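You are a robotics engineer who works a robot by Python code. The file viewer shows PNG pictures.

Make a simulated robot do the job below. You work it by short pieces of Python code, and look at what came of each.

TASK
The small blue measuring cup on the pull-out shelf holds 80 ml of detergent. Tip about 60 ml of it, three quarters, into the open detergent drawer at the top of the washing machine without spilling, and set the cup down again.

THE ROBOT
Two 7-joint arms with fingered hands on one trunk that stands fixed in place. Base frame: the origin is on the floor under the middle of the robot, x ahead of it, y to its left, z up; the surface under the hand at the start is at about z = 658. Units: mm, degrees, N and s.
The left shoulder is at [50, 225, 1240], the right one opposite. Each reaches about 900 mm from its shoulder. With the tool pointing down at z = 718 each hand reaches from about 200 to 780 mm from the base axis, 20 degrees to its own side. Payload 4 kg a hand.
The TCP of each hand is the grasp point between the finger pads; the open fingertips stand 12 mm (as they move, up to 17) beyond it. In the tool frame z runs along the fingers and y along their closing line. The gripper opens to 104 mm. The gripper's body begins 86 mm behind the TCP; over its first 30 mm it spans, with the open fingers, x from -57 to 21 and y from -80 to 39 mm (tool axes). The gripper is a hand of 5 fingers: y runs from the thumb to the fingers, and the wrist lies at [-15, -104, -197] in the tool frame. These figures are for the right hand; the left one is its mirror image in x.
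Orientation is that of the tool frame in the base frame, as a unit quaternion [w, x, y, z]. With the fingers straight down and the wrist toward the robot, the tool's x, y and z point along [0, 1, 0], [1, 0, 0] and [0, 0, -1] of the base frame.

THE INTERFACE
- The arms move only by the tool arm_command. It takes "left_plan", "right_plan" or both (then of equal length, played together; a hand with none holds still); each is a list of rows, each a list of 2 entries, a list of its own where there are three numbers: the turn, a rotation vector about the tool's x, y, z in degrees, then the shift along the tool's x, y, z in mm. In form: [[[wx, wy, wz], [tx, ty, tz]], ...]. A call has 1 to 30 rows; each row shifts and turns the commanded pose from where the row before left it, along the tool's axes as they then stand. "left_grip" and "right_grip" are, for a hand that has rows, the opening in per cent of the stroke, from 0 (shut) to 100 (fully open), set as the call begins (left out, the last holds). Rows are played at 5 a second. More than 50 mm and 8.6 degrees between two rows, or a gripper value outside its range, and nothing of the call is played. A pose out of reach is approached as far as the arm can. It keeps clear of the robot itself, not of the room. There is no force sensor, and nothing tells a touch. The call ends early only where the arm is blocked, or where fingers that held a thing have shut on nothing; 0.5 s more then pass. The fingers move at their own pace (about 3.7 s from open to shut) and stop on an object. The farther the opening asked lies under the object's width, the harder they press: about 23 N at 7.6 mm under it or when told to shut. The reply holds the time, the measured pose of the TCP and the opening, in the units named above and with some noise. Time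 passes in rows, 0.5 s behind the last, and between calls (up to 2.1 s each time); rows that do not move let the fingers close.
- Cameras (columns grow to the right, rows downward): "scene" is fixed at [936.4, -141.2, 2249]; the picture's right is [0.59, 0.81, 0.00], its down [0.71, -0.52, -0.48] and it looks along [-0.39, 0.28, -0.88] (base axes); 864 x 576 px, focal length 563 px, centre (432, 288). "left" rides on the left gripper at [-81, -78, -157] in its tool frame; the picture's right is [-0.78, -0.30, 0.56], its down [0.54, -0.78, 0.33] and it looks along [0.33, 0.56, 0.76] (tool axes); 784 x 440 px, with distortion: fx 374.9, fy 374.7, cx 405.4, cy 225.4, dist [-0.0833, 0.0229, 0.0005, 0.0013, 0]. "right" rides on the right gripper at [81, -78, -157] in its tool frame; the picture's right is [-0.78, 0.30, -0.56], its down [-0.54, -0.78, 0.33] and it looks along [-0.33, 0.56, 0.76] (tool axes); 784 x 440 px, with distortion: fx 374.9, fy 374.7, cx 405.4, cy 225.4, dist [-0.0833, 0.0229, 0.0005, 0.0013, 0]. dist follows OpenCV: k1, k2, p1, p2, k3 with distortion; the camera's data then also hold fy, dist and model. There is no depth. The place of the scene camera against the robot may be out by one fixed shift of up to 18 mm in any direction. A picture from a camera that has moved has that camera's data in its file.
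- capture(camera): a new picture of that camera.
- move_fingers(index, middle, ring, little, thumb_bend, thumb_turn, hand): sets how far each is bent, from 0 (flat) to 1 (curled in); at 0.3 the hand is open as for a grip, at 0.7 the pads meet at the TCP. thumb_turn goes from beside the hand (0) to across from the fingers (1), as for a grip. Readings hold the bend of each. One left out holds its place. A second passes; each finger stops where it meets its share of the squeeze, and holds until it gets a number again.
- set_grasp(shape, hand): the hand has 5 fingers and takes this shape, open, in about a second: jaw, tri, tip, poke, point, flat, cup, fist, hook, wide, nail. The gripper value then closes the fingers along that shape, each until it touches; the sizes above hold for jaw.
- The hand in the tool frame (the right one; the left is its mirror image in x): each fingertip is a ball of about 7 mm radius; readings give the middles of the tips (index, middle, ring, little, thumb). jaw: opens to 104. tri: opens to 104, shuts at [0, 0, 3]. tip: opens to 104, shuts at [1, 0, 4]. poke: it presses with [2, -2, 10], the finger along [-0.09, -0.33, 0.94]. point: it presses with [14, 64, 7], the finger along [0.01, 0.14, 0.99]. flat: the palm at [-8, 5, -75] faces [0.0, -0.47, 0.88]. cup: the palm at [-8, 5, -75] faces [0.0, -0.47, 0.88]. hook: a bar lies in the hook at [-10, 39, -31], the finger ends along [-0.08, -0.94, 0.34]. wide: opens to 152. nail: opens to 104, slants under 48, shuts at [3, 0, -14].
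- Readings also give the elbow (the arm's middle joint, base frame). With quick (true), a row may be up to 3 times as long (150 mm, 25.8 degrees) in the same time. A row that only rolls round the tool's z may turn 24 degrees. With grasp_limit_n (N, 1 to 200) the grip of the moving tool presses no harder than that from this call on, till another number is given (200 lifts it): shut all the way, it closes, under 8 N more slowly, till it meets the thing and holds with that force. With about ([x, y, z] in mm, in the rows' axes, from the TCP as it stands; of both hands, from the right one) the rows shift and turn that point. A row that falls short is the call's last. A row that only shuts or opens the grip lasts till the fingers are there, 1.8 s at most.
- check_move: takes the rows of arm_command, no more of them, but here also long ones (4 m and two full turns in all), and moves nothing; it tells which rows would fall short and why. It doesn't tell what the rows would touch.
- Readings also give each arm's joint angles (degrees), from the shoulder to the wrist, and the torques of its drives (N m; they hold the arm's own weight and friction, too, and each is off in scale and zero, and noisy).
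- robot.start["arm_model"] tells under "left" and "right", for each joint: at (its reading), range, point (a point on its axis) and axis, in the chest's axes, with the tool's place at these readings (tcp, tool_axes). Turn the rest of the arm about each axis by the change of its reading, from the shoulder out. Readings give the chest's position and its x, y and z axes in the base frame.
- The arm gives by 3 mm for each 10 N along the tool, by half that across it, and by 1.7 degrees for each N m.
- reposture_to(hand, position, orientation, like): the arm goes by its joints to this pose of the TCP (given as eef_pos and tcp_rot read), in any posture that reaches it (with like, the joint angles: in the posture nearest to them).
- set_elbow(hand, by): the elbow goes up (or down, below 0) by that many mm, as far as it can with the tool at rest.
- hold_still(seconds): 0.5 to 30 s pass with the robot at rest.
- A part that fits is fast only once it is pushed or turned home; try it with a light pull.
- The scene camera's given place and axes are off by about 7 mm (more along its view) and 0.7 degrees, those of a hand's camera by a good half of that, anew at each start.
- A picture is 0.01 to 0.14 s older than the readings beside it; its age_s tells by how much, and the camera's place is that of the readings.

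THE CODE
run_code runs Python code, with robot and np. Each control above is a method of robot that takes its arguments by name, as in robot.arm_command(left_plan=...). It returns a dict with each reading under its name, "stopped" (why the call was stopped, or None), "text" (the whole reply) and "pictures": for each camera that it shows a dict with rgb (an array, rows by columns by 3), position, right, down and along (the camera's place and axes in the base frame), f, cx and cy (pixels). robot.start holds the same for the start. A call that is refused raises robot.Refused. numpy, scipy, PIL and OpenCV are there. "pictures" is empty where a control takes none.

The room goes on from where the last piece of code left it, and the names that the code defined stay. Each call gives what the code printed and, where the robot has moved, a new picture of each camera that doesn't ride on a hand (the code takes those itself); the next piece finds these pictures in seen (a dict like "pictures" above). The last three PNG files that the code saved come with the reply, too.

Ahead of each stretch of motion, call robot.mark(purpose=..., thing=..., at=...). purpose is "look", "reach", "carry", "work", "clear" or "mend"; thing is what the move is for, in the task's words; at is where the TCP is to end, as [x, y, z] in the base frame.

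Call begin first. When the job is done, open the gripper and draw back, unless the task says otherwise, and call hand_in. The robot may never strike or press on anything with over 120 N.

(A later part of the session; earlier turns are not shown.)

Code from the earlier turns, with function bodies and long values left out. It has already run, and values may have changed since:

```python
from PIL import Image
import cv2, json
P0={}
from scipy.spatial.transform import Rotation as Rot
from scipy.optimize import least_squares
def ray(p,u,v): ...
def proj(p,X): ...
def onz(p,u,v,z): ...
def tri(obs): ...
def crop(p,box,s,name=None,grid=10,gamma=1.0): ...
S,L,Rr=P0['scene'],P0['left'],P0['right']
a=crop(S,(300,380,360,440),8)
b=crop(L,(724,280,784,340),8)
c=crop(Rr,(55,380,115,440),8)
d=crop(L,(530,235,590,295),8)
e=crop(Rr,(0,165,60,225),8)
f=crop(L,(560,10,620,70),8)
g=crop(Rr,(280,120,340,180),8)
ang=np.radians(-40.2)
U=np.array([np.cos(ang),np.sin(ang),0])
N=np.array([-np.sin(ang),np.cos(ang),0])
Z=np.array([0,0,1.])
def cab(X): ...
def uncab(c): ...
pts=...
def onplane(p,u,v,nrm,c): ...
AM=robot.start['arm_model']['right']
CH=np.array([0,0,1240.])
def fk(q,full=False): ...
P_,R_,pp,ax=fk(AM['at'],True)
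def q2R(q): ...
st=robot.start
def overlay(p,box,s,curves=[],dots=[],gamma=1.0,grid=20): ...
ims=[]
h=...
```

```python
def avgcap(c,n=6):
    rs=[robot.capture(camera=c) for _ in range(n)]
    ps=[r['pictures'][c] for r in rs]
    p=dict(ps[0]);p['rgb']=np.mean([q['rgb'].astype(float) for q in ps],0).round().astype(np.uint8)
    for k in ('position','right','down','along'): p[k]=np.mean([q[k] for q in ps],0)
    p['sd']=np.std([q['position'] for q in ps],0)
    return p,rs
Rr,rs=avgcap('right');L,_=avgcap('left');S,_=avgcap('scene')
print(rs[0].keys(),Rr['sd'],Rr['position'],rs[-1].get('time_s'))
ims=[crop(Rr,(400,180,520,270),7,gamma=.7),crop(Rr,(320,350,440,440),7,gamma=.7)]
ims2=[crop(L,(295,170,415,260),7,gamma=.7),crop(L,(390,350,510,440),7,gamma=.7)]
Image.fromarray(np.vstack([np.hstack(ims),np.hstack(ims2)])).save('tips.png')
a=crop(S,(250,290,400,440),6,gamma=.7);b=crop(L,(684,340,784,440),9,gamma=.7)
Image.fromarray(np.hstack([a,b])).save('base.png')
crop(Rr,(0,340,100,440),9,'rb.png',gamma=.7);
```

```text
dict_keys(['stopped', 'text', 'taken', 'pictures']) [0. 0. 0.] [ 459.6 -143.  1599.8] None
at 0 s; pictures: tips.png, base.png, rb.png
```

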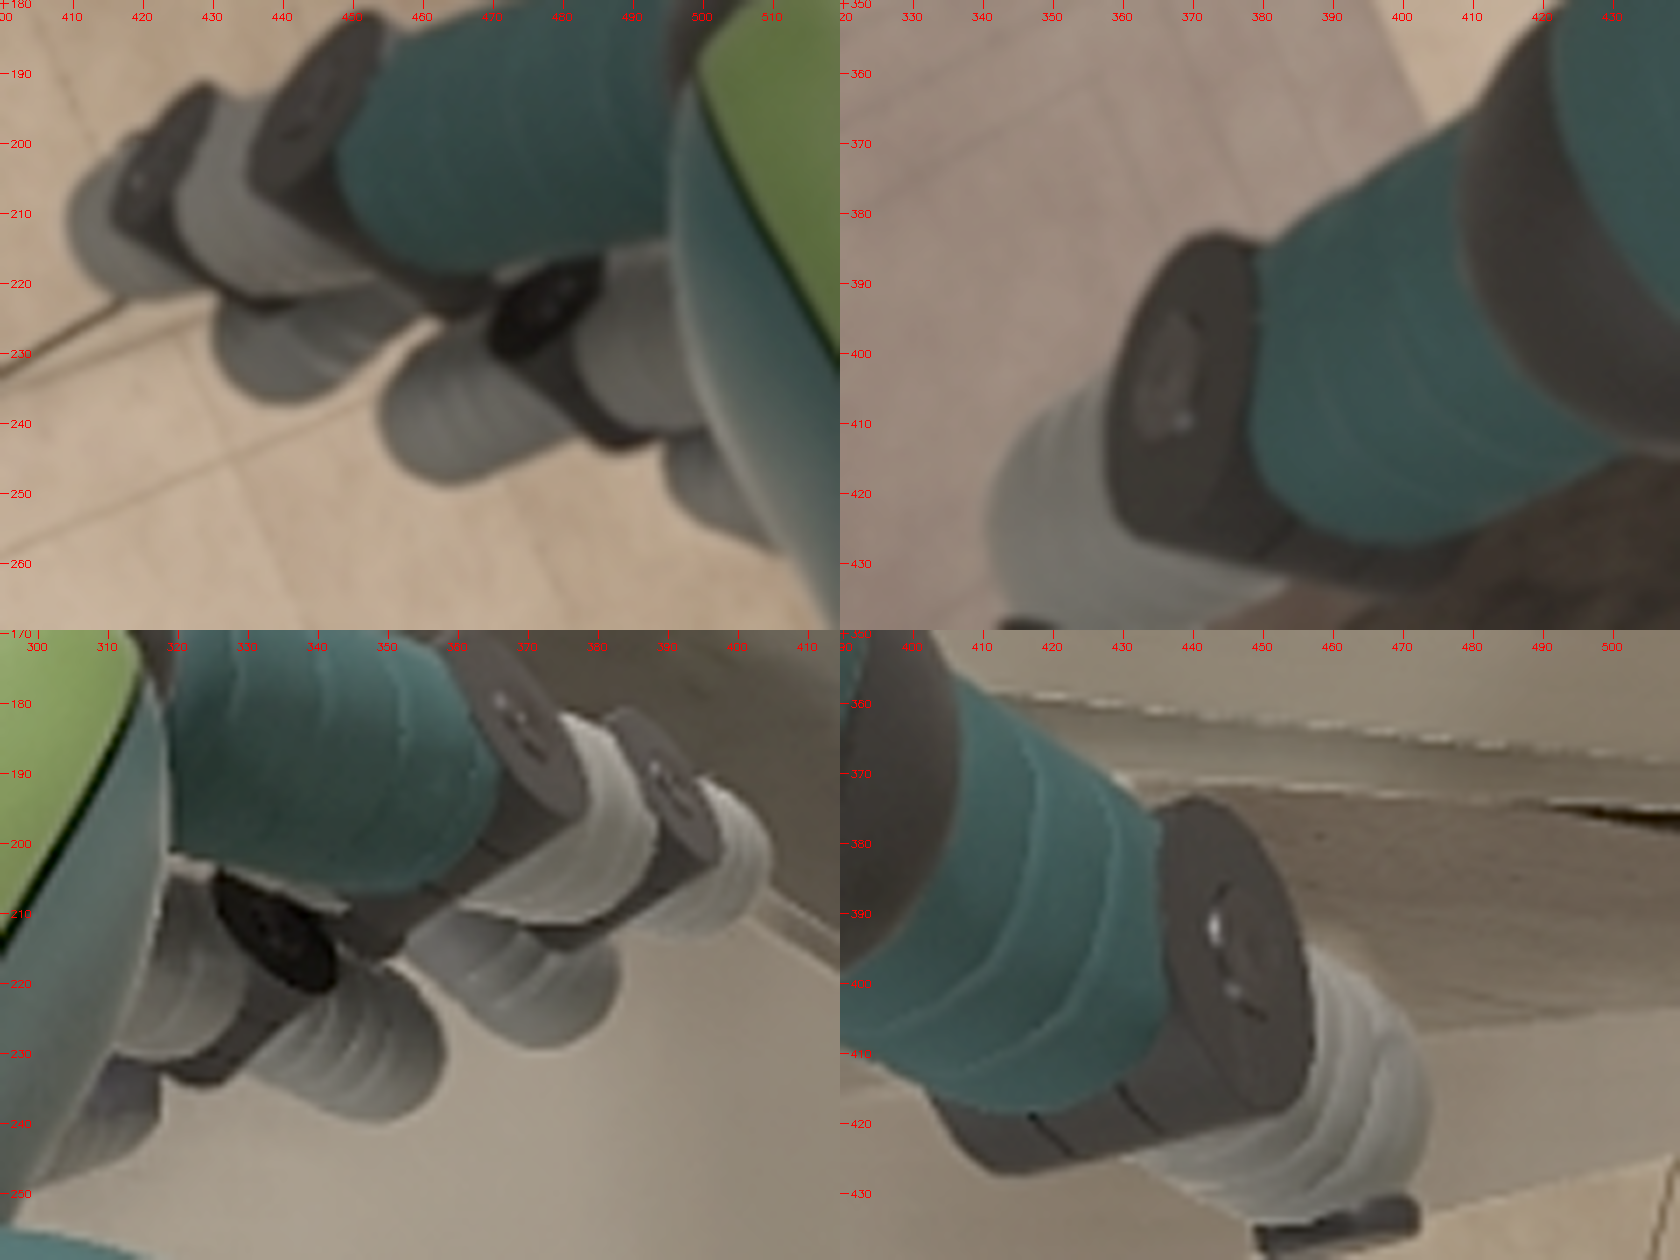

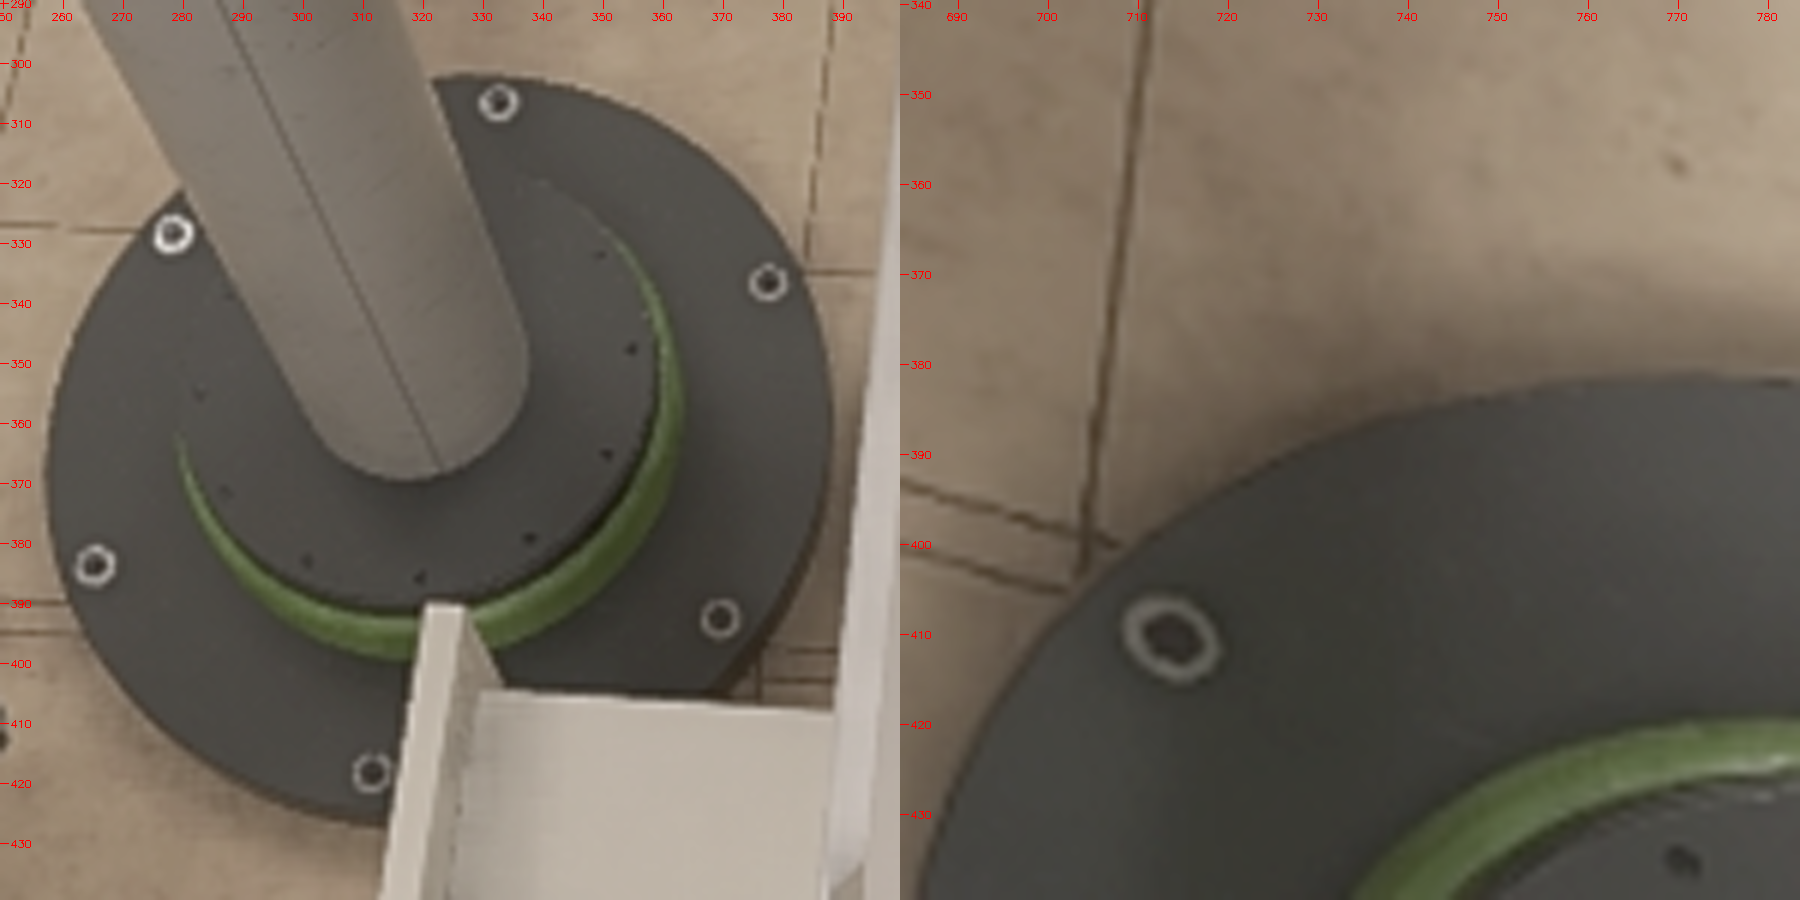

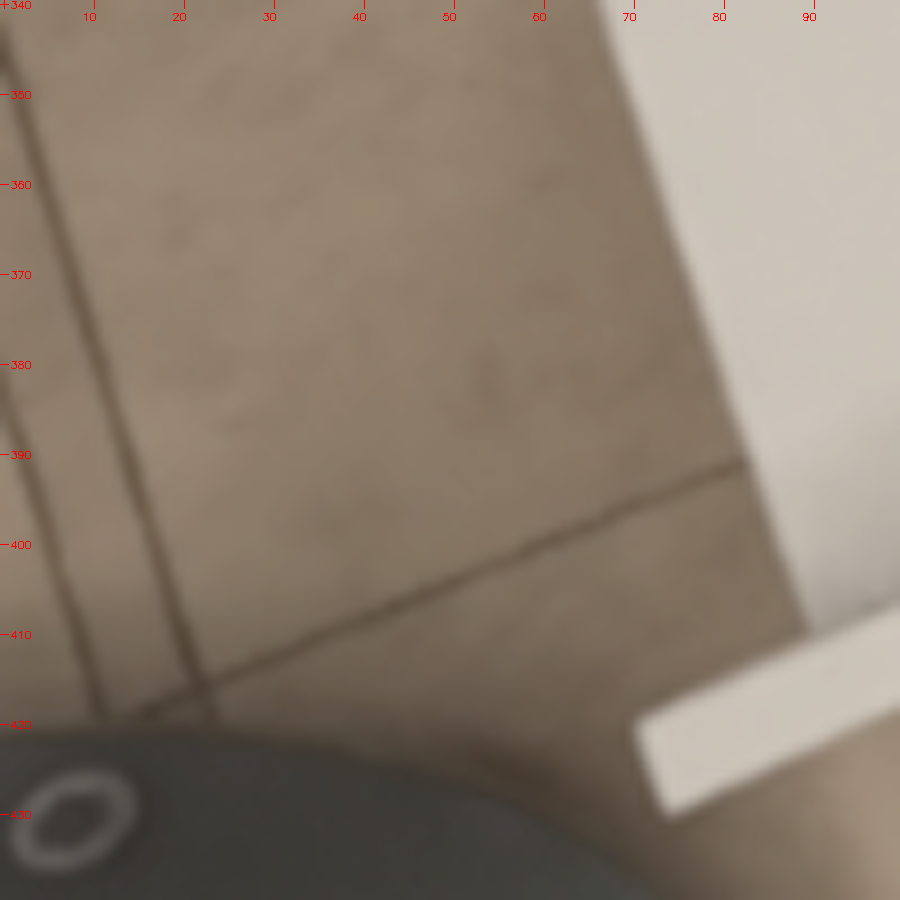

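```python
def corr(p,e):
    # e: rotvec (deg, camera axes), shift (mm, camera axes)
    M=np.stack([p['right'],p['down'],p['along']],1)
    M2=M@Rot.from_rotvec(np.radians(e[:3])).as_matrix()
    q=dict(p);q['right'],q['down'],q['along']=M2.T;q['position']=p['position']+M@e[3:6];return q
tipsn=np.array([[6,58.3,3.1],[-11,59,4],[-28,59.7,.3],[-43.3,56.7,-18.6],[.4,-59.3,2.4]])
TR=tipsn@q2R(st['right_tcp_rot']).T+st['right_eef_pos']
TL=(tipsn*[-1,1,1])@q2R(st['left_tcp_rot']).T+st['left_eef_pos']
pics={'S':('scene',S),'L':('left',L),'R':('right',Rr)}
known=[('R',TR[0],420.5,210.7,1.5),('R',TR[1],441,226,1.5),('R',TR[2],464.5,238,1.5),('R',TR[4],358.5,423,3),
('L',TL[0],393,202,1.5),('L',TL[1],372,218,1.5),('L',TL[2],347.3,228.7,1.5),('L',TL[4],457,415,3),
('S',TL[0],442.3,210.3,1),('S',TL[4],406,165.5,1),('S',TL[1],450.3,206,1),('S',TR[0],245.7,410,1),('S',TR[3],207.7,425.8,1),('S',TR[2],224,424.3,1)]
tracks={'pin':[('S',326.7,390.5),('R',70.3,419.7)],'pout':[('S',320.5,390.2),('R',73.7,430.5)],'sfl':[('S',329.5,404.5),('L',780.5,306.5)],
'rtl':[('L',546,262.3),('R',6.5,187.5)],'rtr':[('L',590.5,26.5),('R',324.3,142.5)],'rbl':[('L',552,268.5),('R',17,199.5)],
'liq':[('S',375.3,502.5),('L',691.6,169.3),('R',204.1,277)]}
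bolts=[(150,332.7,306.5),(90,377.5,336.5),(30,369.5,392.5),(-30,311.5,418.3),(-90,265.3,383.5),(-150,278.2,328.3)]
def BA(extra=None):
    names=list(tracks)
    X0=[tri([(pics[k][1],u,v) for k,u,v in tracks[n]])[0] for n in names]
    def unpack(x): return {'scene':x[:6],'left':x[6:12],'right':x[12:18]},x[18],x[19],dict(zip(names,x[20:].reshape(-1,3)))
    def f(x):
        E,rb,zb,X=unpack(x);C={k:corr(p,E[c]) for k,(c,p) in pics.items()}
        r=[E['scene']/[.5,.5,.5,9,9,11],E['left']/[.35,.35,.35,3,3,4],E['right']/[.35,.35,.35,3,3,4],[(zb-25)/15]]
        for k,P,u,v,s in known: r.append((proj(C[k],P)[0]-[u,v])/s)
        B=lambda a:np.array([rb*np.cos(np.radians(a)),rb*np.sin(np.radians(a)),zb])
        for a,u,v in bolts: r.append((proj(C['S'],B(a))[0]-[u,v])/.5)
        r.append(proj(C['L'],B(30))[0]-[713.7,410.3]);r.append(proj(C['R'],B(30))[0]-[7.7,430.5])
        for n in names:
            for k,u,v in tracks[n]: r.append((proj(C[k],X[n])[0]-[u,v])/.7)
        r.append([(X['rtl'][2]-X['rtr'][2])/1])
        if extra: r.append(extra(X,C))
        return np.concatenate(r)
    s=least_squares(f,np.r_[np.zeros(18),250,25,np.ravel(X0)])
    E,rb,zb,X=unpack(s.x)
    print('cost',s.cost,len(s.fun),E,rb,zb)
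    sd=np.sqrt(np.diag(np.linalg.inv(s.jac.T@s.jac)))[20:].reshape(-1,3)
    for n,d in zip(names,sd): print(n,X[n],cab(X[n]),d)
    return E,X,s
E,X,s=BA()
Sc,Lc,Rc=corr(S,E['scene']),corr(L,E['left']),corr(Rr,E['right'])
for z in (1510,1540,1570):
    print(z,{k:cab(onz(Sc,*v,z))[:2].round().tolist() for k,v in pts.items()})
for z in (1580,1610,1640,1670):
    print(z,'top',[cab(onz(Sc,*q,z))[:2] for q in [(531.3,196.3),(542.3,575),(863,213)]])
for uu in (350,365,380,395):
    print(uu,[cab(onplane(Lc,*q,U,uu)).round().tolist() for q in [(291,26),(358,0),(341,33),(307,44),(543,250)]])
```

```text
cost 1083.627984648962 94 {'scene': array([ -0.93,   0.27,  -3.74,  -0.77, -14.24,   6.93]), 'left': array([-0.95, -1.7 ,  0.65,  3.1 , -2.09,  2.98]), 'right': array([ 0.59, -0.44, -0.07,  4.92, -2.63,  4.19])} 251.08698922284833 -42.540765616748615
pin [362.16 -66.32 631.84] [319.42 183.11 631.84] [ 2.65  1.47 12.04]
pout [346.9  -81.21 617.47] [317.38 161.88 617.47] [ 2.84  1.44 12.64]
sfl [391.93 -84.3  587.87] [353.77 188.58 587.87] [2.05 1.6  7.86]
rtl [658.26 255.58 734.01] [337.81 620.1  734.01] [3.09 2.88 8.04]
rtr [1178.14 -178.97  733.64] [1015.37  623.74  733.64] [7.72 3.28 8.08]
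rbl [660.52 256.1  673.89] [339.21 621.95 673.89] [3.26 3.03 9.06]
liq [ 708.79 -118.45  654.68] [617.82 367.02 654.68] [2.36 1.44 5.54]
1510 {'wash FL': [376.0, 472.0], 'wash BL': [362.0, 615.0], 'wash FR': [522.0, 483.0], 'wash BR': [510.0, 624.0], 'small FR': [623.0, 490.0], 'small BR': [612.0, 632.0], 'panel TL in': [335.0, 464.0], 'panel TL out': [337.0, 444.0], 'panel TR in': [631.0, 484.0], 'panel TR out': [633.0, 464.0]}
1540 {'wash FL': [393.0, 473.0], 'wash BL': [379.0, 610.0], 'wash FR': [533.0, 484.0], 'wash BR': [521.0, 619.0], 'small FR': [629.0, 490.0], 'small BR': [619.0, 626.0], 'panel TL in': [353.0, 465.0], 'panel TL out': [356.0, 446.0], 'panel TR in': [637.0, 485.0], 'panel TR out': [639.0, 465.0]}
1570 {'wash FL': [410.0, 473.0], 'wash BL': [397.0, 605.0], 'wash FR': [544.0, 484.0], 'wash BR': [532.0, 614.0], 'small FR': [636.0, 490.0], 'small BR': [627.0, 621.0], 'panel TL in': [372.0, 466.0], 'panel TL out': [374.0, 448.0], 'panel TR in': [644.0, 485.0], 'panel TR out': [646.0, 466.0]}
1580 top [array([265.42, 598.67]), array([765.03, 633.79]), array([ 219.02, 1094.21])]
1610 top [array([288.94, 594.01]), array([766.18, 627.55]), array([ 244.63, 1067.35])]
1640 top [array([312.47, 589.35]), array([767.32, 621.32]), array([ 270.23, 1040.49])]
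1670 top [array([335.99, 584.69]), array([768.47, 615.09]), array([ 295.84, 1013.64])]
350 [[350.0, 596.0, 1485.0], [350.0, 522.0, 1482.0], [350.0, 560.0, 1463.0], [350.0, 601.0, 1465.0], [350.0, 604.0, 819.0]]
365 [[365.0, 619.0, 1475.0], [365.0, 538.0, 1473.0], [365.0, 579.0, 1452.0], [365.0, 624.0, 1453.0], [365.0, 627.0, 753.0]]
380 [[380.0, 641.0, 1466.0], [380.0, 554.0, 1463.0], [380.0, 598.0, 1440.0], [380.0, 647.0, 1442.0], [380.0, 650.0, 687.0]]
395 [[395.0, 664.0, 1456.0], [395.0, 571.0, 1453.0], [395.0, 618.0, 1429.0], [395.0, 670.0, 1431.0], [395.0, 673.0, 620.0]]
at 0 s; pictures: none, as the robot has not moved
```

```python
print([onz(S,u,v,25)[:2] for a,u,v in bolts])
def BA(extra=None,show=True):
    names=list(tracks)
    X0=[tri([(pics[k][1],u,v) for k,u,v in tracks[n]])[0] for n in names]
    def unpack(x): return {'scene':x[:6],'left':x[6:12],'right':x[12:18]},x[18:23],dict(zip(names,x[23:].reshape(-1,3)))
    def f(x):
        E,(rb,zb,ph,bx,by),X=unpack(x);C={k:corr(p,E[c]) for k,(c,p) in pics.items()}
        r=[E['scene']/[.5,.5,.5,9,9,11],E['left']/[.35,.35,.35,3,3,4],E['right']/[.35,.35,.35,3,3,4],[(zb-25)/15,bx/2,by/1]]
        for k,P,u,v,s in known: r.append((proj(C[k],P)[0]-[u,v])/s)
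        B=lambda a:np.array([bx+rb*np.cos(np.radians(a+ph)),by+rb*np.sin(np.radians(a+ph)),zb])
        for a,u,v in bolts: r.append((proj(C['S'],B(a))[0]-[u,v])/.5)
        r.append(proj(C['L'],B(30))[0]-[713.7,410.3]);r.append(proj(C['R'],B(30))[0]-[7.7,430.5])
        for n in names:
            for k,u,v in tracks[n]: r.append((proj(C[k],X[n])[0]-[u,v])/.7)
        r.append([(X['rtl'][2]-X['rtr'][2])/1])
        if extra: r.append(extra(X,C))
        return np.concatenate(r)
    s=least_squares(f,np.r_[np.zeros(18),250,25,0,0,0,np.ravel(X0)])
    E,b,X=unpack(s.x)
    print('cost',s.cost,len(s.fun),E,b)
    sd=np.sqrt(np.diag(np.linalg.inv(s.jac.T@s.jac)))[23:].reshape(-1,3)
    for n,d in zip(names,sd): print(n,X[n],cab(X[n]),d)
    return E,X,s
E,X,s=BA();print(s.fun)
Sc,Lc,Rc=corr(S,E['scene']),corr(L,E['left']),corr(Rr,E['right'])
for z in (1510,1540,1570):
    print(z,{k:cab(onz(Sc,*v,z))[:2].round().tolist() for k,v in pts.items()})
for z in (1580,1610,1640,1670):
    print(z,'top',[cab(onz(Sc,*q,z))[:2] for q in [(531.3,196.3),(542.3,575),(863,213)]])
for uu in (350,365,380,395):
    print(uu,[cab(onplane(Lc,*q,U,uu)).round().tolist() for q in [(291,26),(358,0),(341,33),(307,44),(543,250)]])
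```

```text
[array([-229.65,  162.35]), array([  7.68, 243.32]), array([196.95,  79.77]), array([ 150.4 , -166.02]), array([ -87.68, -246.94]), array([-277.59,  -83.75])]
cost 8.140164278610044 96 {'scene': array([-0.53,  0.47,  0.09, -1.13,  4.86, 10.33]), 'left': array([-0.07, -0.36, -0.2 , -1.67,  0.72,  2.55]), 'right': array([ 0.13,  0.6 , -0.29,  0.72, -4.43,  0.96])} [246.18  37.6  -11.19  -0.41   0.11]
pin [371.85 -81.3  711.26] [336.49 177.91 711.26] [ 2.5   1.43 10.59]
pout [358.64 -95.3  705.13] [335.44 158.7  705.13] [ 2.63  1.4  10.99]
sfl [391.57 -95.09 656.18] [360.46 180.11 656.18] [2.06 1.64 7.14]
rtl [652.82 227.86 763.66] [351.55 595.41 763.66] [3.04 2.65 7.61]
rtr [1160.44 -196.14  763.59] [1012.94  599.2   763.59] [7.46 3.34 7.66]
rbl [656.54 229.12 699.36] [353.58 598.76 699.36] [3.24 2.79 8.64]
liq [ 696.69 -135.92  701.06] [619.86 345.87 701.06] [2.36 1.5  5.24]
[-1.05  0.93  0.18 -0.13  0.54  0.94 -0.21 -1.03 -0.57 -0.56  0.24  0.64  0.38  1.72 -0.83  0.24 -1.48  0.24  0.84 -0.2   0.11 -0.04 -0.04 -0.06 -0.2   0.42
 -0.24 -0.64 -0.04 -0.14  0.12 -0.04 -0.41  0.08  0.4   0.08 -0.14  0.02 -0.11 -0.05  0.3   0.04  0.08 -0.19  0.16  0.5  -0.26 -0.29  0.02 -0.1  -0.04  0.16
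 -0.07  0.15  0.19  0.15 -0.27 -0.09  0.33  0.1   0.02  0.18 -0.09  0.26  0.33  0.19 -0.16  0.12  0.07 -0.07  0.05 -0.04 -0.03 -0.24 -0.02 -0.12  0.    0.2
  0.53  0.23 -0.31  0.26 -0.24 -0.3  -0.26  0.08  0.07  0.02 -0.08 -0.31 -0.06 -0.65 -0.23  0.05  0.54  0.07]
1510 {'wash FL': [392.0, 476.0], 'wash BL': [388.0, 617.0], 'wash FR': [537.0, 479.0], 'wash BR': [534.0, 618.0], 'small FR': [636.0, 479.0], 'small BR': [635.0, 619.0], 'panel TL in': [350.0, 471.0], 'panel TL out': [351.0, 451.0], 'panel TR in': [643.0, 474.0], 'panel TR out': [644.0, 453.0]}
1540 {'wash FL': [409.0, 477.0], 'wash BL': [406.0, 612.0], 'wash FR': [548.0, 480.0], 'wash BR': [545.0, 613.0], 'small FR': [643.0, 480.0], 'small BR': [642.0, 614.0], 'panel TL in': [369.0, 472.0], 'panel TL out': [370.0, 453.0], 'panel TR in': [650.0, 474.0], 'panel TR out': [651.0, 455.0]}
1570 {'wash FL': [426.0, 478.0], 'wash BL': [423.0, 607.0], 'wash FR': [559.0, 480.0], 'wash BR': [556.0, 608.0], 'small FR': [650.0, 481.0], 'small BR': [649.0, 609.0], 'panel TL in': [388.0, 473.0], 'panel TL out': [388.0, 455.0], 'panel TR in': [657.0, 475.0], 'panel TR out': [657.0, 457.0]}
1580 top [array([293.55, 609.27]), array([785.01, 613.47]), array([ 288.51, 1084.5 ])]
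1610 top [array([316.91, 604.08]), array([785.96, 608.08]), array([ 312.11, 1057.62])]
1640 top [array([340.28, 598.88]), array([786.91, 602.69]), array([ 335.71, 1030.75])]
1670 top [array([363.65, 593.69]), array([787.85, 597.31]), array([ 359.3 , 1003.87])]
350 [[350.0, 597.0, 1486.0], [350.0, 522.0, 1484.0], [350.0, 559.0, 1465.0], [350.0, 600.0, 1466.0], [350.0, 570.0, 882.0]]
365 [[365.0, 618.0, 1476.0], [365.0, 538.0, 1475.0], [365.0, 577.0, 1454.0], [365.0, 622.0, 1455.0], [365.0, 589.0, 822.0]]
380 [[380.0, 640.0, 1467.0], [380.0, 554.0, 1465.0], [380.0, 596.0, 1443.0], [380.0, 644.0, 1443.0], [380.0, 609.0, 762.0]]
395 [[395.0, 662.0, 1457.0], [395.0, 569.0, 1456.0], [395.0, 615.0, 1431.0], [395.0, 666.0, 1432.0], [395.0, 628.0, 702.0]]
at 0 s; pictures: none, as the robot has not moved
```

```python
RNG=np.array(AM['range'])
def Rgrasp(az,th):
    a,t=np.radians([az,th]);h=np.array([np.cos(a),np.sin(a),0])
    z=h*np.cos(t)-Z*np.sin(t);x=h*np.sin(t)+Z*np.cos(t);return np.stack([x,np.cross(z,x),z],1)
def ik(P,R,q0,w=0.02):
    def f(q):
        p,r=fk(q);return np.r_[p-P,3*np.degrees(Rot.from_matrix(r@R.T).as_rotvec()),w*(q-q0)]
    s=least_squares(f,np.clip(q0,RNG[:,0]+.01,RNG[:,1]-.01),bounds=(RNG[:,0],RNG[:,1]))
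    return s.x,np.linalg.norm(s.fun[:6])
def interp(A,B,n):
    rv=Rot.from_matrix(A[1].T@B[1]).as_rotvec()
    return [(A[0]+(B[0]-A[0])*k/n,A[1]@Rot.from_rotvec(rv*k/n).as_matrix()) for k in range(1,n+1)]
SH=np.array([50,-225,1240.]);WR=np.array([-15,-104,-197.])
def sim(path,q,every=1):
    for i,(P,R) in enumerate(path):
        q,e=ik(P,R,q);pp=fk(q,True)[2]
        if i%every==every-1 or i==len(path)-1: print(i,P.round(),q.round(),round(e,1),'elb',pp[3].round(),'wr',cab(pp[5]).round(),round(np.linalg.norm(P+R@WR-SH)))
    return q
A=(np.array(st['right_eef_pos']),q2R(st['right_tcp_rot']))
Rg=Rgrasp(25,25);G=np.array([696,-136,704.])
pre=G-Rg[:,2]*110+Z*30
q=sim(interp(A,(pre,Rg),20),np.array(AM['at']),2)
q=sim(interp((pre,Rg),(G,Rg),3),q)
up=(uncab([520,340,1640]),Rgrasp(50,25))
q=sim(interp((G,Rg),up,20),q,2)
ov=(uncab([500,510,1630]),Rgrasp(55,20))
q=sim(interp(up,ov,4),q,2)
```

```text
1 [ 546. -221. 1378.] [137.  46. -99.  93.  95. -85.  54.] 0.0 elb [ 226. -465. 1426.] wr [ 484.   90. 1566.] 499
3 [ 553. -216. 1312.] [ 133.   52. -102.  105.   86.  -77.   69.] 0.0 elb [ 220. -490. 1393.] wr [ 478.   84. 1489.] 446
5 [ 559. -211. 1245.] [ 127.   57. -105.  115.   74.  -70.   86.] 0.0 elb [ 219. -507. 1363.] wr [ 472.   80. 1411.] 401
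7 [ 566. -206. 1179.] [ 120.   59. -108.  122.   58.  -66.  104.] 0.0 elb [ 224. -515. 1332.] wr [ 464.   79. 1331.] 367
9 [ 572. -202. 1112.] [ 109.   59. -110.  125.   40.  -65.  123.] 0.0 elb [ 237. -516. 1298.] wr [ 455.   81. 1251.] 350
11 [ 579. -197. 1046.] [  97.   57. -112.  125.   22.  -66.  141.] 0.0 elb [ 255. -509. 1259.] wr [ 445.   85. 1170.] 352
13 [ 586. -192.  980.] [  85.   53. -113.  120.    6.  -69.  157.] 0.0 elb [ 274. -493. 1213.] wr [ 435.   92. 1090.] 374
15 [ 592. -188.  913.] [  74.   47. -112.  112.   -6.  -72.  172.] 0.0 elb [ 288. -470. 1163.] wr [ 425.  102. 1009.] 413
17 [ 599. -183.  847.] [ 47.  43. -89. 101. -21. -70. 172.] 0.0 elb [ 246. -449. 1055.] wr [415. 115. 929.] 464
19 [ 606. -178.  780.] [ 23.  31. -61.  86. -40. -60. 172.] 0.0 elb [ 178. -388.  958.] wr [405. 131. 850.] 524
0 [ 636. -164.  755.] [ 23.  23. -56.  75. -45. -53. 172.] 0.0 elb [ 186. -346.  941.] wr [419. 161. 825.] 564
1 [ 666. -150.  729.] [ 22.  13. -45.  62. -56. -44. 172.] 0.0 elb [ 191. -289.  925.] wr [433. 191. 799.] 605
2 [ 696. -136.  704.] [ 21.  -6. -11.  46. -89. -26. 172.] 3.9 elb [ 194. -186.  923.] wr [448. 221. 780.] 646
1 [ 688. -130.  798.] [ 15.  -3. -14.  72. -55. -30. 135.] 0.0 elb [ 157. -203.  907.] wr [443. 213. 867.] 575
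3 [ 680. -124.  891.] [ 15.   2. -19.  89. -35. -43. 118.] 0.0 elb [ 159. -232.  907.] wr [439. 205. 961.] 512
5 [ 672. -118.  985.] [ 19.   5. -20. 102. -23. -56. 107.] 0.0 elb [ 184. -247.  917.] wr [ 435.  198. 1055.] 460
7 [ 664. -112. 1078.] [ 27.   5. -20. 110. -15. -70. 100.] 0.0 elb [ 226. -248.  938.] wr [ 431.  191. 1148.] 424
9 [ 656. -106. 1172.] [ 38.   4. -18. 114.  -9. -83.  94.] 0.0 elb [ 280. -240.  976.] wr [ 428.  184. 1242.] 406
11 [ 648. -100. 1266.] [ 51.   1. -16. 113.  -4. -94.  90.] 0.0 elb [ 334. -228. 1035.] wr [ 425.  177. 1335.] 410
13 [ 640.  -94. 1359.] [  65.   -1.  -13.  107.    0. -102.   87.] 0.0 elb [ 376. -215. 1112.] wr [ 423.  171. 1429.] 436
15 [ 633.  -88. 1453.] [  80.   -3.  -11.   98.    4. -107.   85.] 0.0 elb [ 398. -204. 1199.] wr [ 420.  165. 1523.] 479
17 [ 625.  -82. 1546.] [  95.   -4.   -8.   83.    7. -107.   83.] 0.0 elb [ 396. -197. 1290.] wr [ 418.  160. 1616.] 535
19 [ 617.  -76. 1640.] [ 111.   -5.   -5.   63.   10. -103.   81.] 0.0 elb [ 367. -192. 1386.] wr [ 416.  155. 1710.] 601
1 [ 664.   -5. 1635.] [113. -11.  -6.  50.   9. -90.  84.] 0.0 elb [ 359. -158. 1392.] wr [ 415.  232. 1697.] 633
3 [ 711.   67. 1630.] [121. -16.  -6.  25.   9. -70.  86.] 0.0 elb [ 328. -126. 1430.] wr [ 413.  311. 1683.] 673
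at 0 s; pictures: none, as the robot has not moved
```

```python
def Rg3(az,th,ro=0):
    h=np.array([np.cos(np.radians(az)),np.sin(np.radians(az)),0])
    return Rot.from_rotvec(-h*np.radians(ro)).as_matrix()@Rgrasp(az,th)
def ik_sw(P,R,sw,q0):
    W=P+R@WR;d=(W-SH)/np.linalg.norm(W-SH);dn=-Z+d*d[2];dn/=np.linalg.norm(dn);rt=np.cross(dn,d)
    def f(q):
        p,r,pp,_=fk(q,True);e=pp[3]-SH
        return np.r_[p-P,3*np.degrees(Rot.from_matrix(r@R.T).as_rotvec()),np.degrees(np.arctan2(e@rt,e@dn))-sw]
    s=least_squares(f,q0);return s.x,np.linalg.norm(s.fun)
for th in (25,30,35):
  for az in (0,15,30):
    R=Rg3(az,th,3)
    print(th,az,cab(G+R@WR).round(),[ (ik_sw(G,R,sw,np.array([21,-6,-11,46,-89,-26,172.]))[0][[1,3,4,5,6]].round().tolist()) for sw in (-20,0,20)])
def rows_from(cur,path):
    rows=[];P,R=cur
    for p,r in path:
        rows.append([np.degrees(Rot.from_matrix(R.T@r).as_rotvec()).tolist(),(R.T@(p-P)).tolist()]);P,R=p,r
    return rows
for az,th in ((25,25),(15,30),(15,35),(0,30)):
    Rg=Rg3(az,th,3);pre=G-Rg[:,2]*110+Z*30
    r=robot.check_move(right_plan=rows_from(A,interp(A,(pre,Rg),20)+interp((pre,Rg),(G,Rg),4)))
    print(az,th,{k:v for k,v in r.items() if k!='pictures'})
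```

```text
25 0 [409. 308. 768.] [[-19.0, 7.0, -167.0, -54.0, 201.0], [-19.0, 7.0, -167.0, -54.0, 201.0], [-19.0, 7.0, -159.0, -54.0, 200.0]]
25 15 [426. 255. 768.] [[-14.0, 35.0, -115.0, -35.0, 186.0], [-8.0, 35.0, -94.0, -41.0, 184.0], [-3.0, 35.0, -76.0, -48.0, 184.0]]
25 30 [456. 208. 768.] [[-12.0, 44.0, -132.0, -15.0, 194.0], [-4.0, 44.0, -103.0, -22.0, 183.0], [2.0, 44.0, -84.0, -29.0, 182.0]]
30 0 [413. 313. 784.] [[-17.0, 7.0, -107.0, -56.0, 191.0], [-18.0, 7.0, -129.0, -55.0, 192.0], [-18.0, 7.0, -118.0, -55.0, 192.0]]
30 15 [429. 261. 784.] [[-15.0, 39.0, -103.0, -35.0, 172.0], [-8.0, 39.0, -84.0, -42.0, 171.0], [-2.0, 39.0, -67.0, -48.0, 173.0]]
30 30 [457. 214. 784.] [[-12.0, 47.0, -105.0, -14.0, 164.0], [-4.0, 47.0, -84.0, -22.0, 162.0], [3.0, 47.0, -70.0, -30.0, 166.0]]
35 0 [419. 319. 799.] [[-17.0, 17.0, -98.0, -55.0, 177.0], [-15.0, 17.0, -78.0, -58.0, 178.0], [-12.0, 17.0, -59.0, -61.0, 179.0]]
35 15 [433. 268. 799.] [[-15.0, 42.0, -93.0, -36.0, 158.0], [-8.0, 42.0, -75.0, -43.0, 160.0], [-2.0, 42.0, -59.0, -50.0, 163.0]]
35 30 [459. 222. 799.] [[-13.0, 50.0, -82.0, -17.0, 138.0], [-5.0, 50.0, -70.0, -25.0, 144.0], [3.0, 50.0, -58.0, -33.0, 152.0]]
25 25 {'stopped': None, 'text': 'right hand would fall short: row 24 (row 24: joint 7 at its end (1 is at the shoulder); short by 18.0 mm and 0.0 degrees; another posture of the arm reaches the last pose)\nright fingertips at the last pose, as now bent (base frame): [[724.0, -185.0, 710.0], [719.0, -189.0, 694.0], [710.0, -194.0, 680.0], [688.0, -202.0, 675.0], [672.0, -80.0, 699.0]]', 'right hand would fall short': 'row 24 (row 24: joint 7 at its end (1 is at the shoulder); short by 18.0 mm and 0.0 degrees; another posture of the arm reaches the last pose)', 'right fingertips at the last pose, as now bent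 (base frame)': [[724.0, -185.0, 710.0], [719.0, -189.0, 694.0], [710.0, -194.0, 680.0], [688.0, -202.0, 675.0], [672.0, -80.0, 699.0]]}
15 30 {'stopped': None, 'text': 'every row is in reach\nright fingertips at the last pose, as now bent (base frame): [[716.0, -189.0, 710.0], [709.0, -193.0, 694.0], [697.0, -197.0, 682.0], [674.0, -201.0, 678.0], [682.0, -78.0, 699.0]]', 'every row is in reach': '', 'right fingertips at the last pose, as now bent (base frame)': [[716.0, -189.0, 710.0], [709.0, -193.0, 694.0], [697.0, -197.0, 682.0], [674.0, -201.0, 678.0], [682.0, -78.0, 699.0]]}
15 35 {'stopped': None, 'text': 'every row is in reach\nright fingertips at the last pose, as now bent (base frame): [[716.0, -189.0, 709.0], [708.0, -193.0, 695.0], [695.0, -197.0, 683.0], [672.0, -202.0, 682.0], [681.0, -78.0, 699.0]]', 'every row is in reach': '', 'right fingertips at the last pose, as now bent (base frame)': [[716.0, -189.0, 709.0], [708.0, -193.0, 695.0], [695.0, -197.0, 683.0], [672.0, -202.0, 682.0], [681.0, -78.0, 699.0]]}
0 30 {'stopped': None, 'text': 'right hand would fall short: row 24 (row 24: joint 7 at its end (1 is at the shoulder); short by 29.0 mm and 0.0 degrees; no clear posture reaches the last pose from here; it does with the tool turned by [15.0, 1.0, 26.0] degrees about the base axes)\nright fingertips at the last pose, as now bent (base frame): [[701.0, -193.0, 709.0], [693.0, -195.0, 694.0], [681.0, -196.0, 682.0], [657.0, -194.0, 678.0], [697.0, -77.0, 698.0]]', 'right hand would fall short': 'row 24 (row 24: joint 7 at its end (1 is at the shoulder); short by 29.0 mm and 0.0 degrees; no clear posture reaches the last pose from here; it does with the tool turned by [15.0, 1.0, 26.0] degrees about the base axes)', 'right fingertips at the last pose, as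 now bent (base frame)': [[701.0, -193.0, 709.0], [693.0, -195.0, 694.0], [681.0, -196.0, 682.0], [657.0, -194.0, 678.0], [697.0, -77.0, 698.0]]}
at 0 s; pictures: scene
```

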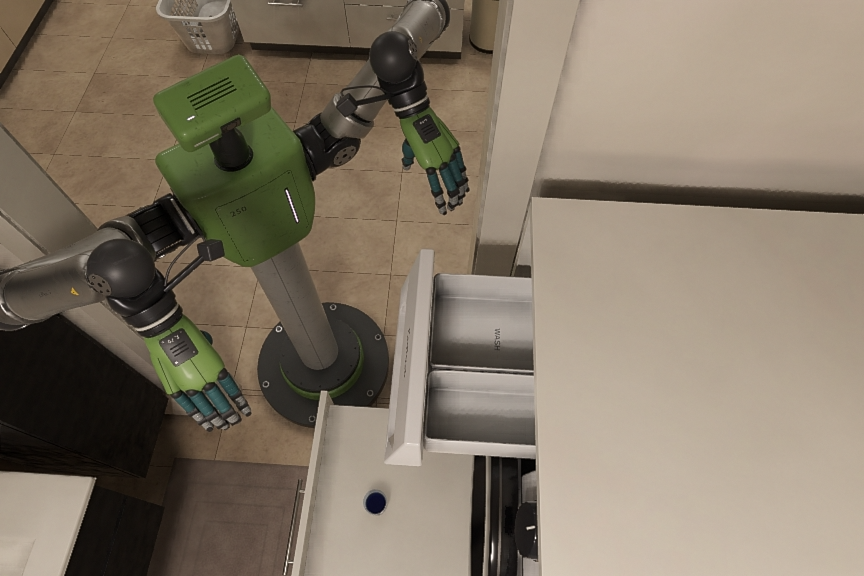

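```python
from scipy.optimize import minimize
HA=np.array([0,.602,.7985])
def seg(a,b,r0,r1,n=4): return [np.r_[np.array(a)+(np.array(b)-np.array(a))*t,r0+(r1-r0)*t] for t in np.linspace(0,1,n)]
HS=np.array(seg((0,-34,3),(3,-48,-25),8,11)+seg((3,-48,-25),(5,-50,-60),11,13)+seg((5,-50,-60),(3,-45,-105),15,20)
 +seg((6,34,5),(9,48,-35),8,10)+seg((9,48,-35),(12,28,-75),10,11)+seg((-28,60,0),(-30,55,-45),8,10)
 +seg((-43,57,-19),(-47,52,-50),8,10)+seg((-47,52,-50),(-48,22,-80),10,11)
 +seg((-42,12,-85),(-38,-50,-125),17,20)+seg((5,12,-85),(2,-50,-125),17,20)
 +seg(WR,WR+80*HA,46,34)+[np.array([81,-78,-157,25.])])
BOX={'panel':([383,440,1440],[657,476,1566]),'tub':([404,474,1450],[644,620,1532]),'top':([333,598,1605],[1030,1300,1634]),'mach':([333,600,740],[1030,1300,1610]),'knob':([645,570,1490],[725,610,1570])}
def boxd(Pc,b):
    d=np.maximum(np.array(b[0])-Pc,Pc-np.array(b[1]));return np.linalg.norm(np.maximum(d,0),axis=1)+np.minimum(d.max(1),0)
class Cup:
    def __init__(s,base,axis,H=64,rb=24,rt=30):
        s.b=np.array(base,float);s.v=axis/np.linalg.norm(axis);s.H,s.rb,s.rt=H,rb,rt
        e=np.array([0,-1.,0]);e=e-s.v*(e@s.v);s.e1=e/np.linalg.norm(e);s.e2=np.cross(s.e1,s.v)  # e1 thumb, e2 forward
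    def ring(s,h,r,n=36):
        t=np.linspace(0,2*np.pi,n+1)[:,None];return s.b+s.v*h+r*(np.cos(t)*s.e1+np.sin(t)*s.e2)
    def dirn(s,be): return np.cos(np.radians(be))*s.e1+np.sin(np.radians(be))*s.e2
    def lip(s,be): return s.b+s.v*s.H+s.rt*s.dirn(be)
    def pose(s,lipw,azp,be,phi):
        d=s.dirn(be);Mt=np.stack([d,np.cross(s.v,d),s.v],1)
        R=Rot.from_euler('ZY',[azp,phi],degrees=True).as_matrix()@Mt.T
        return lipw-R@s.lip(be),R
    def sph(s): 
        p=np.vstack([s.ring(0,s.rb,16),s.ring(s.H/2,(s.rb+s.rt)/2,16),s.ring(s.H,s.rt,16)]);return np.c_[p,np.zeros(len(p))]
def clear(P,R,cup,detail=False):
    sp=np.vstack([HS,cup.sph()]);Pc=cab(sp[:,:3]@R.T+P)
    ds={k:boxd(Pc,b)-sp[:,3] for k,b in BOX.items()}
    if detail: return {k:(round(d.min()),int(d.argmin())) for k,d in ds.items()}
    return np.min(list(ds.values()),0)
print(len(HS))
for th,ro in ((32,4),(35,4)):
  Rg=Rg3(27,th,ro);v=Rg.T@Z;cup=Cup(-46*v,v)
  print(th,cup.e2)
  for be in (15,25,35):
    for phi in (30,45,70):
        def po(x): return cup.pose(uncab(x[:3]),x[3],be,phi)
        def con(x):
            P,R=po(x);return np.r_[clear(P,R,cup)-15,668-np.linalg.norm(P+R@WR-SH)]
        s_=minimize(lambda x:x[2]+0.02*((x[0]-480)**2+(x[1]-535)**2)+0.002*(x[3]-125)**2,[480,525,1610,125],constraints={'type':'ineq','fun':con},method='SLSQP')
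        P,R=po(s_.x);print('  ',be,phi,s_.x.round(),s_.success,cab(P).round(),round(np.linalg.norm(P+R@WR-SH)),clear(P,R,cup,True),ik(P,R,np.array([121,-16,-6,25,9,-70,50.]))[0].round())
```

```text
45
32 [0.53 0.   0.85]
   15 30 [ 480.  535. 1599.  125.] True [ 514.  526. 1599.] 667 {'panel': (20, 57), 'tub': (15, 46), 'top': (40, 83), 'mach': (42, 83), 'knob': (92, 20)} [115. -19. -17.  30.  -7. -67.  67.]
   15 45 [ 480.  540. 1588.  117.] True [ 511.  526. 1596.] 662 {'panel': (15, 57), 'tub': (15, 46), 'top': (38, 83), 'mach': (40, 83), 'knob': (97, 51)} [112. -20. -26.  35. -16. -67.  66.]
   15 70 [ 480.  540. 1597.  124.] True [ 506.  533. 1619.] 642 {'panel': (15, 8), 'tub': (40, 3), 'top': (32, 83), 'mach': (35, 83), 'knob': (100, 50)} [106. -16. -30.  46. -14. -53.  46.]
   25 30 [ 474.  527. 1599.  127.] True [ 508.  520. 1599.] 668 {'panel': (15, 58), 'tub': (15, 46), 'top': (47, 84), 'mach': (49, 84), 'knob': (90, 20)} [117. -17. -10.  30.   4. -67.  52.]
   25 45 [ 480.  537. 1588.  120.] True [ 512.  525. 1596.] 664 {'panel': (15, 58), 'tub': (15, 46), 'top': (40, 84), 'mach': (42, 83), 'knob': (96, 52)} [114. -19. -20.  33.  -5. -65.  52.]
   25 70 [ 472.  548. 1578.  108.] True [ 496.  534. 1601.] 668 {'panel': (15, 8), 'tub': (28, 3), 'top': (30, 84), 'mach': (32, 84), 'knob': (108, 50)} [115. -22. -33.  30. -17. -63.  48.]
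   35 30 [ 425.  526. 1599.  129.] True [ 460.  519. 1599.] 668 {'panel': (15, 58), 'tub': (15, 47), 'top': (47, 84), 'mach': (49, 84), 'knob': (126, 20)} [119. -18.  -6.  30.  11. -71.  44.]
   35 45 [ 450.  526. 1594.  129.] True [ 484.  520. 1603.] 668 {'panel': (15, 59), 'tub': (22, 47), 'top': (46, 84), 'mach': (48, 84), 'knob': (117, 20)} [118. -17. -10.  30.  10. -66.  33.]
   35 70 [ 476.  547. 1577.  122.] True [ 502.  539. 1599.] 668 {'panel': (15, 6), 'tub': (29, 47), 'top': (26, 84), 'mach': (27, 84), 'knob': (97, 51)} [116. -19. -22.  30.   2. -57.  24.]
35 [0.57 0.   0.82]
   15 30 [ 478.  531. 1599.  133.] True [ 513.  527. 1599.] 668 {'panel': (23, 5), 'tub': (15, 46), 'top': (40, 83), 'mach': (42, 83), 'knob': (88, 20)} [116. -18. -13.  30.  -1. -65.  59.]
   15 45 [ 480.  537. 1588.  120.] True [ 512.  525. 1596.] 662 {'panel': (15, 8), 'tub': (15, 46), 'top': (40, 83), 'mach': (41, 83), 'knob': (96, 51)} [113. -20. -25.  34. -15. -67.  63.]
   15 70 [ 480.  540. 1596.  128.] True [ 507.  535. 1618.] 643 {'panel': (15, 42), 'tub': (40, 3), 'top': (31, 83), 'mach': (34, 83), 'knob': (99, 50)} [106. -16. -30.  46. -13. -53.  45.]
   25 30 [ 463.  521. 1599.  133.] True [ 497.  518. 1599.] 668 {'panel': (15, 58), 'tub': (15, 46), 'top': (50, 84), 'mach': (52, 84), 'knob': (98, 20)} [117. -17.  -9.  30.   7. -68.  47.]
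   25 45 [ 480.  536. 1588.  123.] True [ 513.  526. 1596.] 667 {'panel': (15, 5), 'tub': (15, 46), 'top': (39, 84), 'mach': (41, 84), 'knob': (94, 52)} [116. -19. -19.  30.  -3. -64.  48.]
   25 70 [ 474.  547. 1579.  112.] True [ 498.  534. 1601.] 668 {'panel': (15, 42), 'tub': (29, 3), 'top': (29, 84), 'mach': (31, 84), 'knob': (105, 50)} [115. -22. -33.  30. -16. -62.  46.]
   35 30 [ 408.  522. 1599.  133.] True [ 443.  518. 1599.] 668 {'panel': (15, 58), 'tub': (15, 47), 'top': (49, 12), 'mach': (51, 12), 'knob': (142, 20)} [120. -19.  -6.  30.  13. -73.  41.]
   35 45 [ 440.  524. 1594.  131.] True [ 474.  519. 1603.] 668 {'panel': (15, 2), 'tub': (22, 47), 'top': (47, 84), 'mach': (49, 84), 'knob': (126, 20)} [119. -18. -11.  30.  10. -67.  31.]
   35 70 [ 475.  546. 1578.  126.] True [ 502.  540. 1600.] 668 {'panel': (15, 6), 'tub': (30, 47), 'top': (25, 84), 'mach': (27, 84), 'knob': (97, 51)} [116. -18. -21.  30.   4. -56.  21.]
at 0 s; pictures: none, as the robot has not moved
```

```python
for q_,z in (((167,415),0),((166,398),0),((147,477),0),((166,398),300),((147,477),300),((96,478),850),((163,507),300)):
    print(q_,z,cab(onz(Sc,*q_,z)).round())
def smooth(t): return t*t*(3-2*t)
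def trap(n,a=0.3):
    t=(np.arange(n)+.5)/n;v=np.minimum(1,np.minimum(t,1-t)/a);v=np.sin(v*np.pi/2)**1.5;return np.cumsum(v)/v.sum()
def bez(cp,t):
    cp=[np.array(c,float) for c in cp]
    while len(cp)>1: cp=[a+(b-a)*t for a,b in zip(cp[:-1],cp[1:])]
    return cp[0]
def bezpath(cp,R0,R1,n,a=0.3,rf=lambda s:s):
    ts=np.linspace(0,1,400);ps=np.array([bez(cp,t) for t in ts]);sl=np.r_[0,np.cumsum(np.linalg.norm(np.diff(ps,axis=0),axis=1))]
    rv=Rot.from_matrix(R0.T@R1).as_rotvec()
    return [(bez(cp,np.interp(s*sl[-1],sl,ts)),R0@Rot.from_rotvec(rv*rf(s)).as_matrix()) for s in trap(n,a)]
def rowmax(rows): return np.round([max(np.linalg.norm(r[0]) for r in rows),max(np.linalg.norm(r[1]) for r in rows)],1)
Rg=Rg3(27,33,3)
G=np.array([696,-136,704.])-Rg[:,2]*6
pre=G-Rg[:,2]*95+Z*35
path=bezpath([A[0],[560,-215,1100],[565,-205,880],pre],A[1],Rg,21)
rows=rows_from(A,path);print(rowmax(rows),pre)
q=sim(path,np.array(AM['at']),3)
print(robot.check_move(right_plan=rows_from(A,path+interp((pre,Rg),(G+Rg[:,2]*10,Rg),4)))['text'])
```

```text
(167, 415) 0 [ 264. -593.    0.]
(166, 398) 0 [ 196. -617.    0.]
(147, 477) 0 [ 504. -600.    0.]
(166, 398) 300 [ 277. -468.  300.]
(147, 477) 300 [ 545. -453.  300.]
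(96, 478) 850 [ 629. -303.  850.]
(163, 507) 300 [ 632. -373.  300.]
[ 5.3 43. ] [ 619.22 -171.89  793.93]
2 [ 541. -224. 1414.] [139.  42. -98.  85.  98. -90.  45.] 0.0 elb [ 229. -447. 1444.] wr [ 485.   93. 1608.] 530
5 [ 547. -221. 1307.] [ 133.   53. -102.  106.   86.  -78.   69.] 0.0 elb [ 217. -493. 1392.] wr [ 476.   81. 1486.] 441
8 [ 555. -216. 1178.] [ 121.   60. -108.  122.   60.  -68.  101.] 0.0 elb [ 218. -518. 1334.] wr [ 461.   73. 1337.] 363
11 [ 564. -209. 1050.] [ 101.   59. -113.  127.   27.  -68.  134.] 0.0 elb [ 246. -514. 1269.] wr [ 443.   76. 1185.] 342
14 [ 579. -198.  922.] [  79.   49. -115.  116.    1.  -73.  164.] 0.0 elb [ 285. -479. 1185.] wr [ 425.   95. 1035.] 395
17 [ 606. -180.  820.] [ 50.  39. -94.  96. -16. -72. 172.] 0.0 elb [ 267. -432. 1059.] wr [416. 133. 914.] 484
20 [ 619. -172.  794.] [ 42.  35. -85.  88. -22. -69. 172.] 0.0 elb [ 252. -407. 1019.] wr [416. 151. 883.] 516
every row is in reach
right fingertips at the last pose, as now bent (base frame): [[730.0, -182.0, 707.0], [723.0, -187.0, 692.0], [712.0, -194.0, 680.0], [690.0, -203.0, 678.0], [673.0, -80.0, 696.0]]
at 0 s; pictures: scene
```

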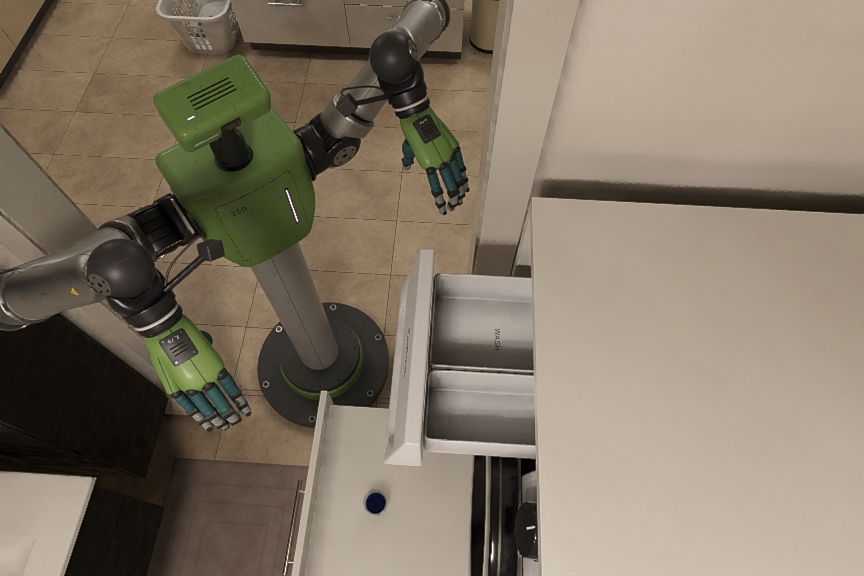

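```python
crop(S,(0,100,260,576),3,'dark.png',grid=20,gamma=0.45)
crop(Rr,(380,330,620,440),6,'dark2.png',grid=20,gamma=0.45);
```

```text
at 0 s; pictures: dark.png, dark2.png
```

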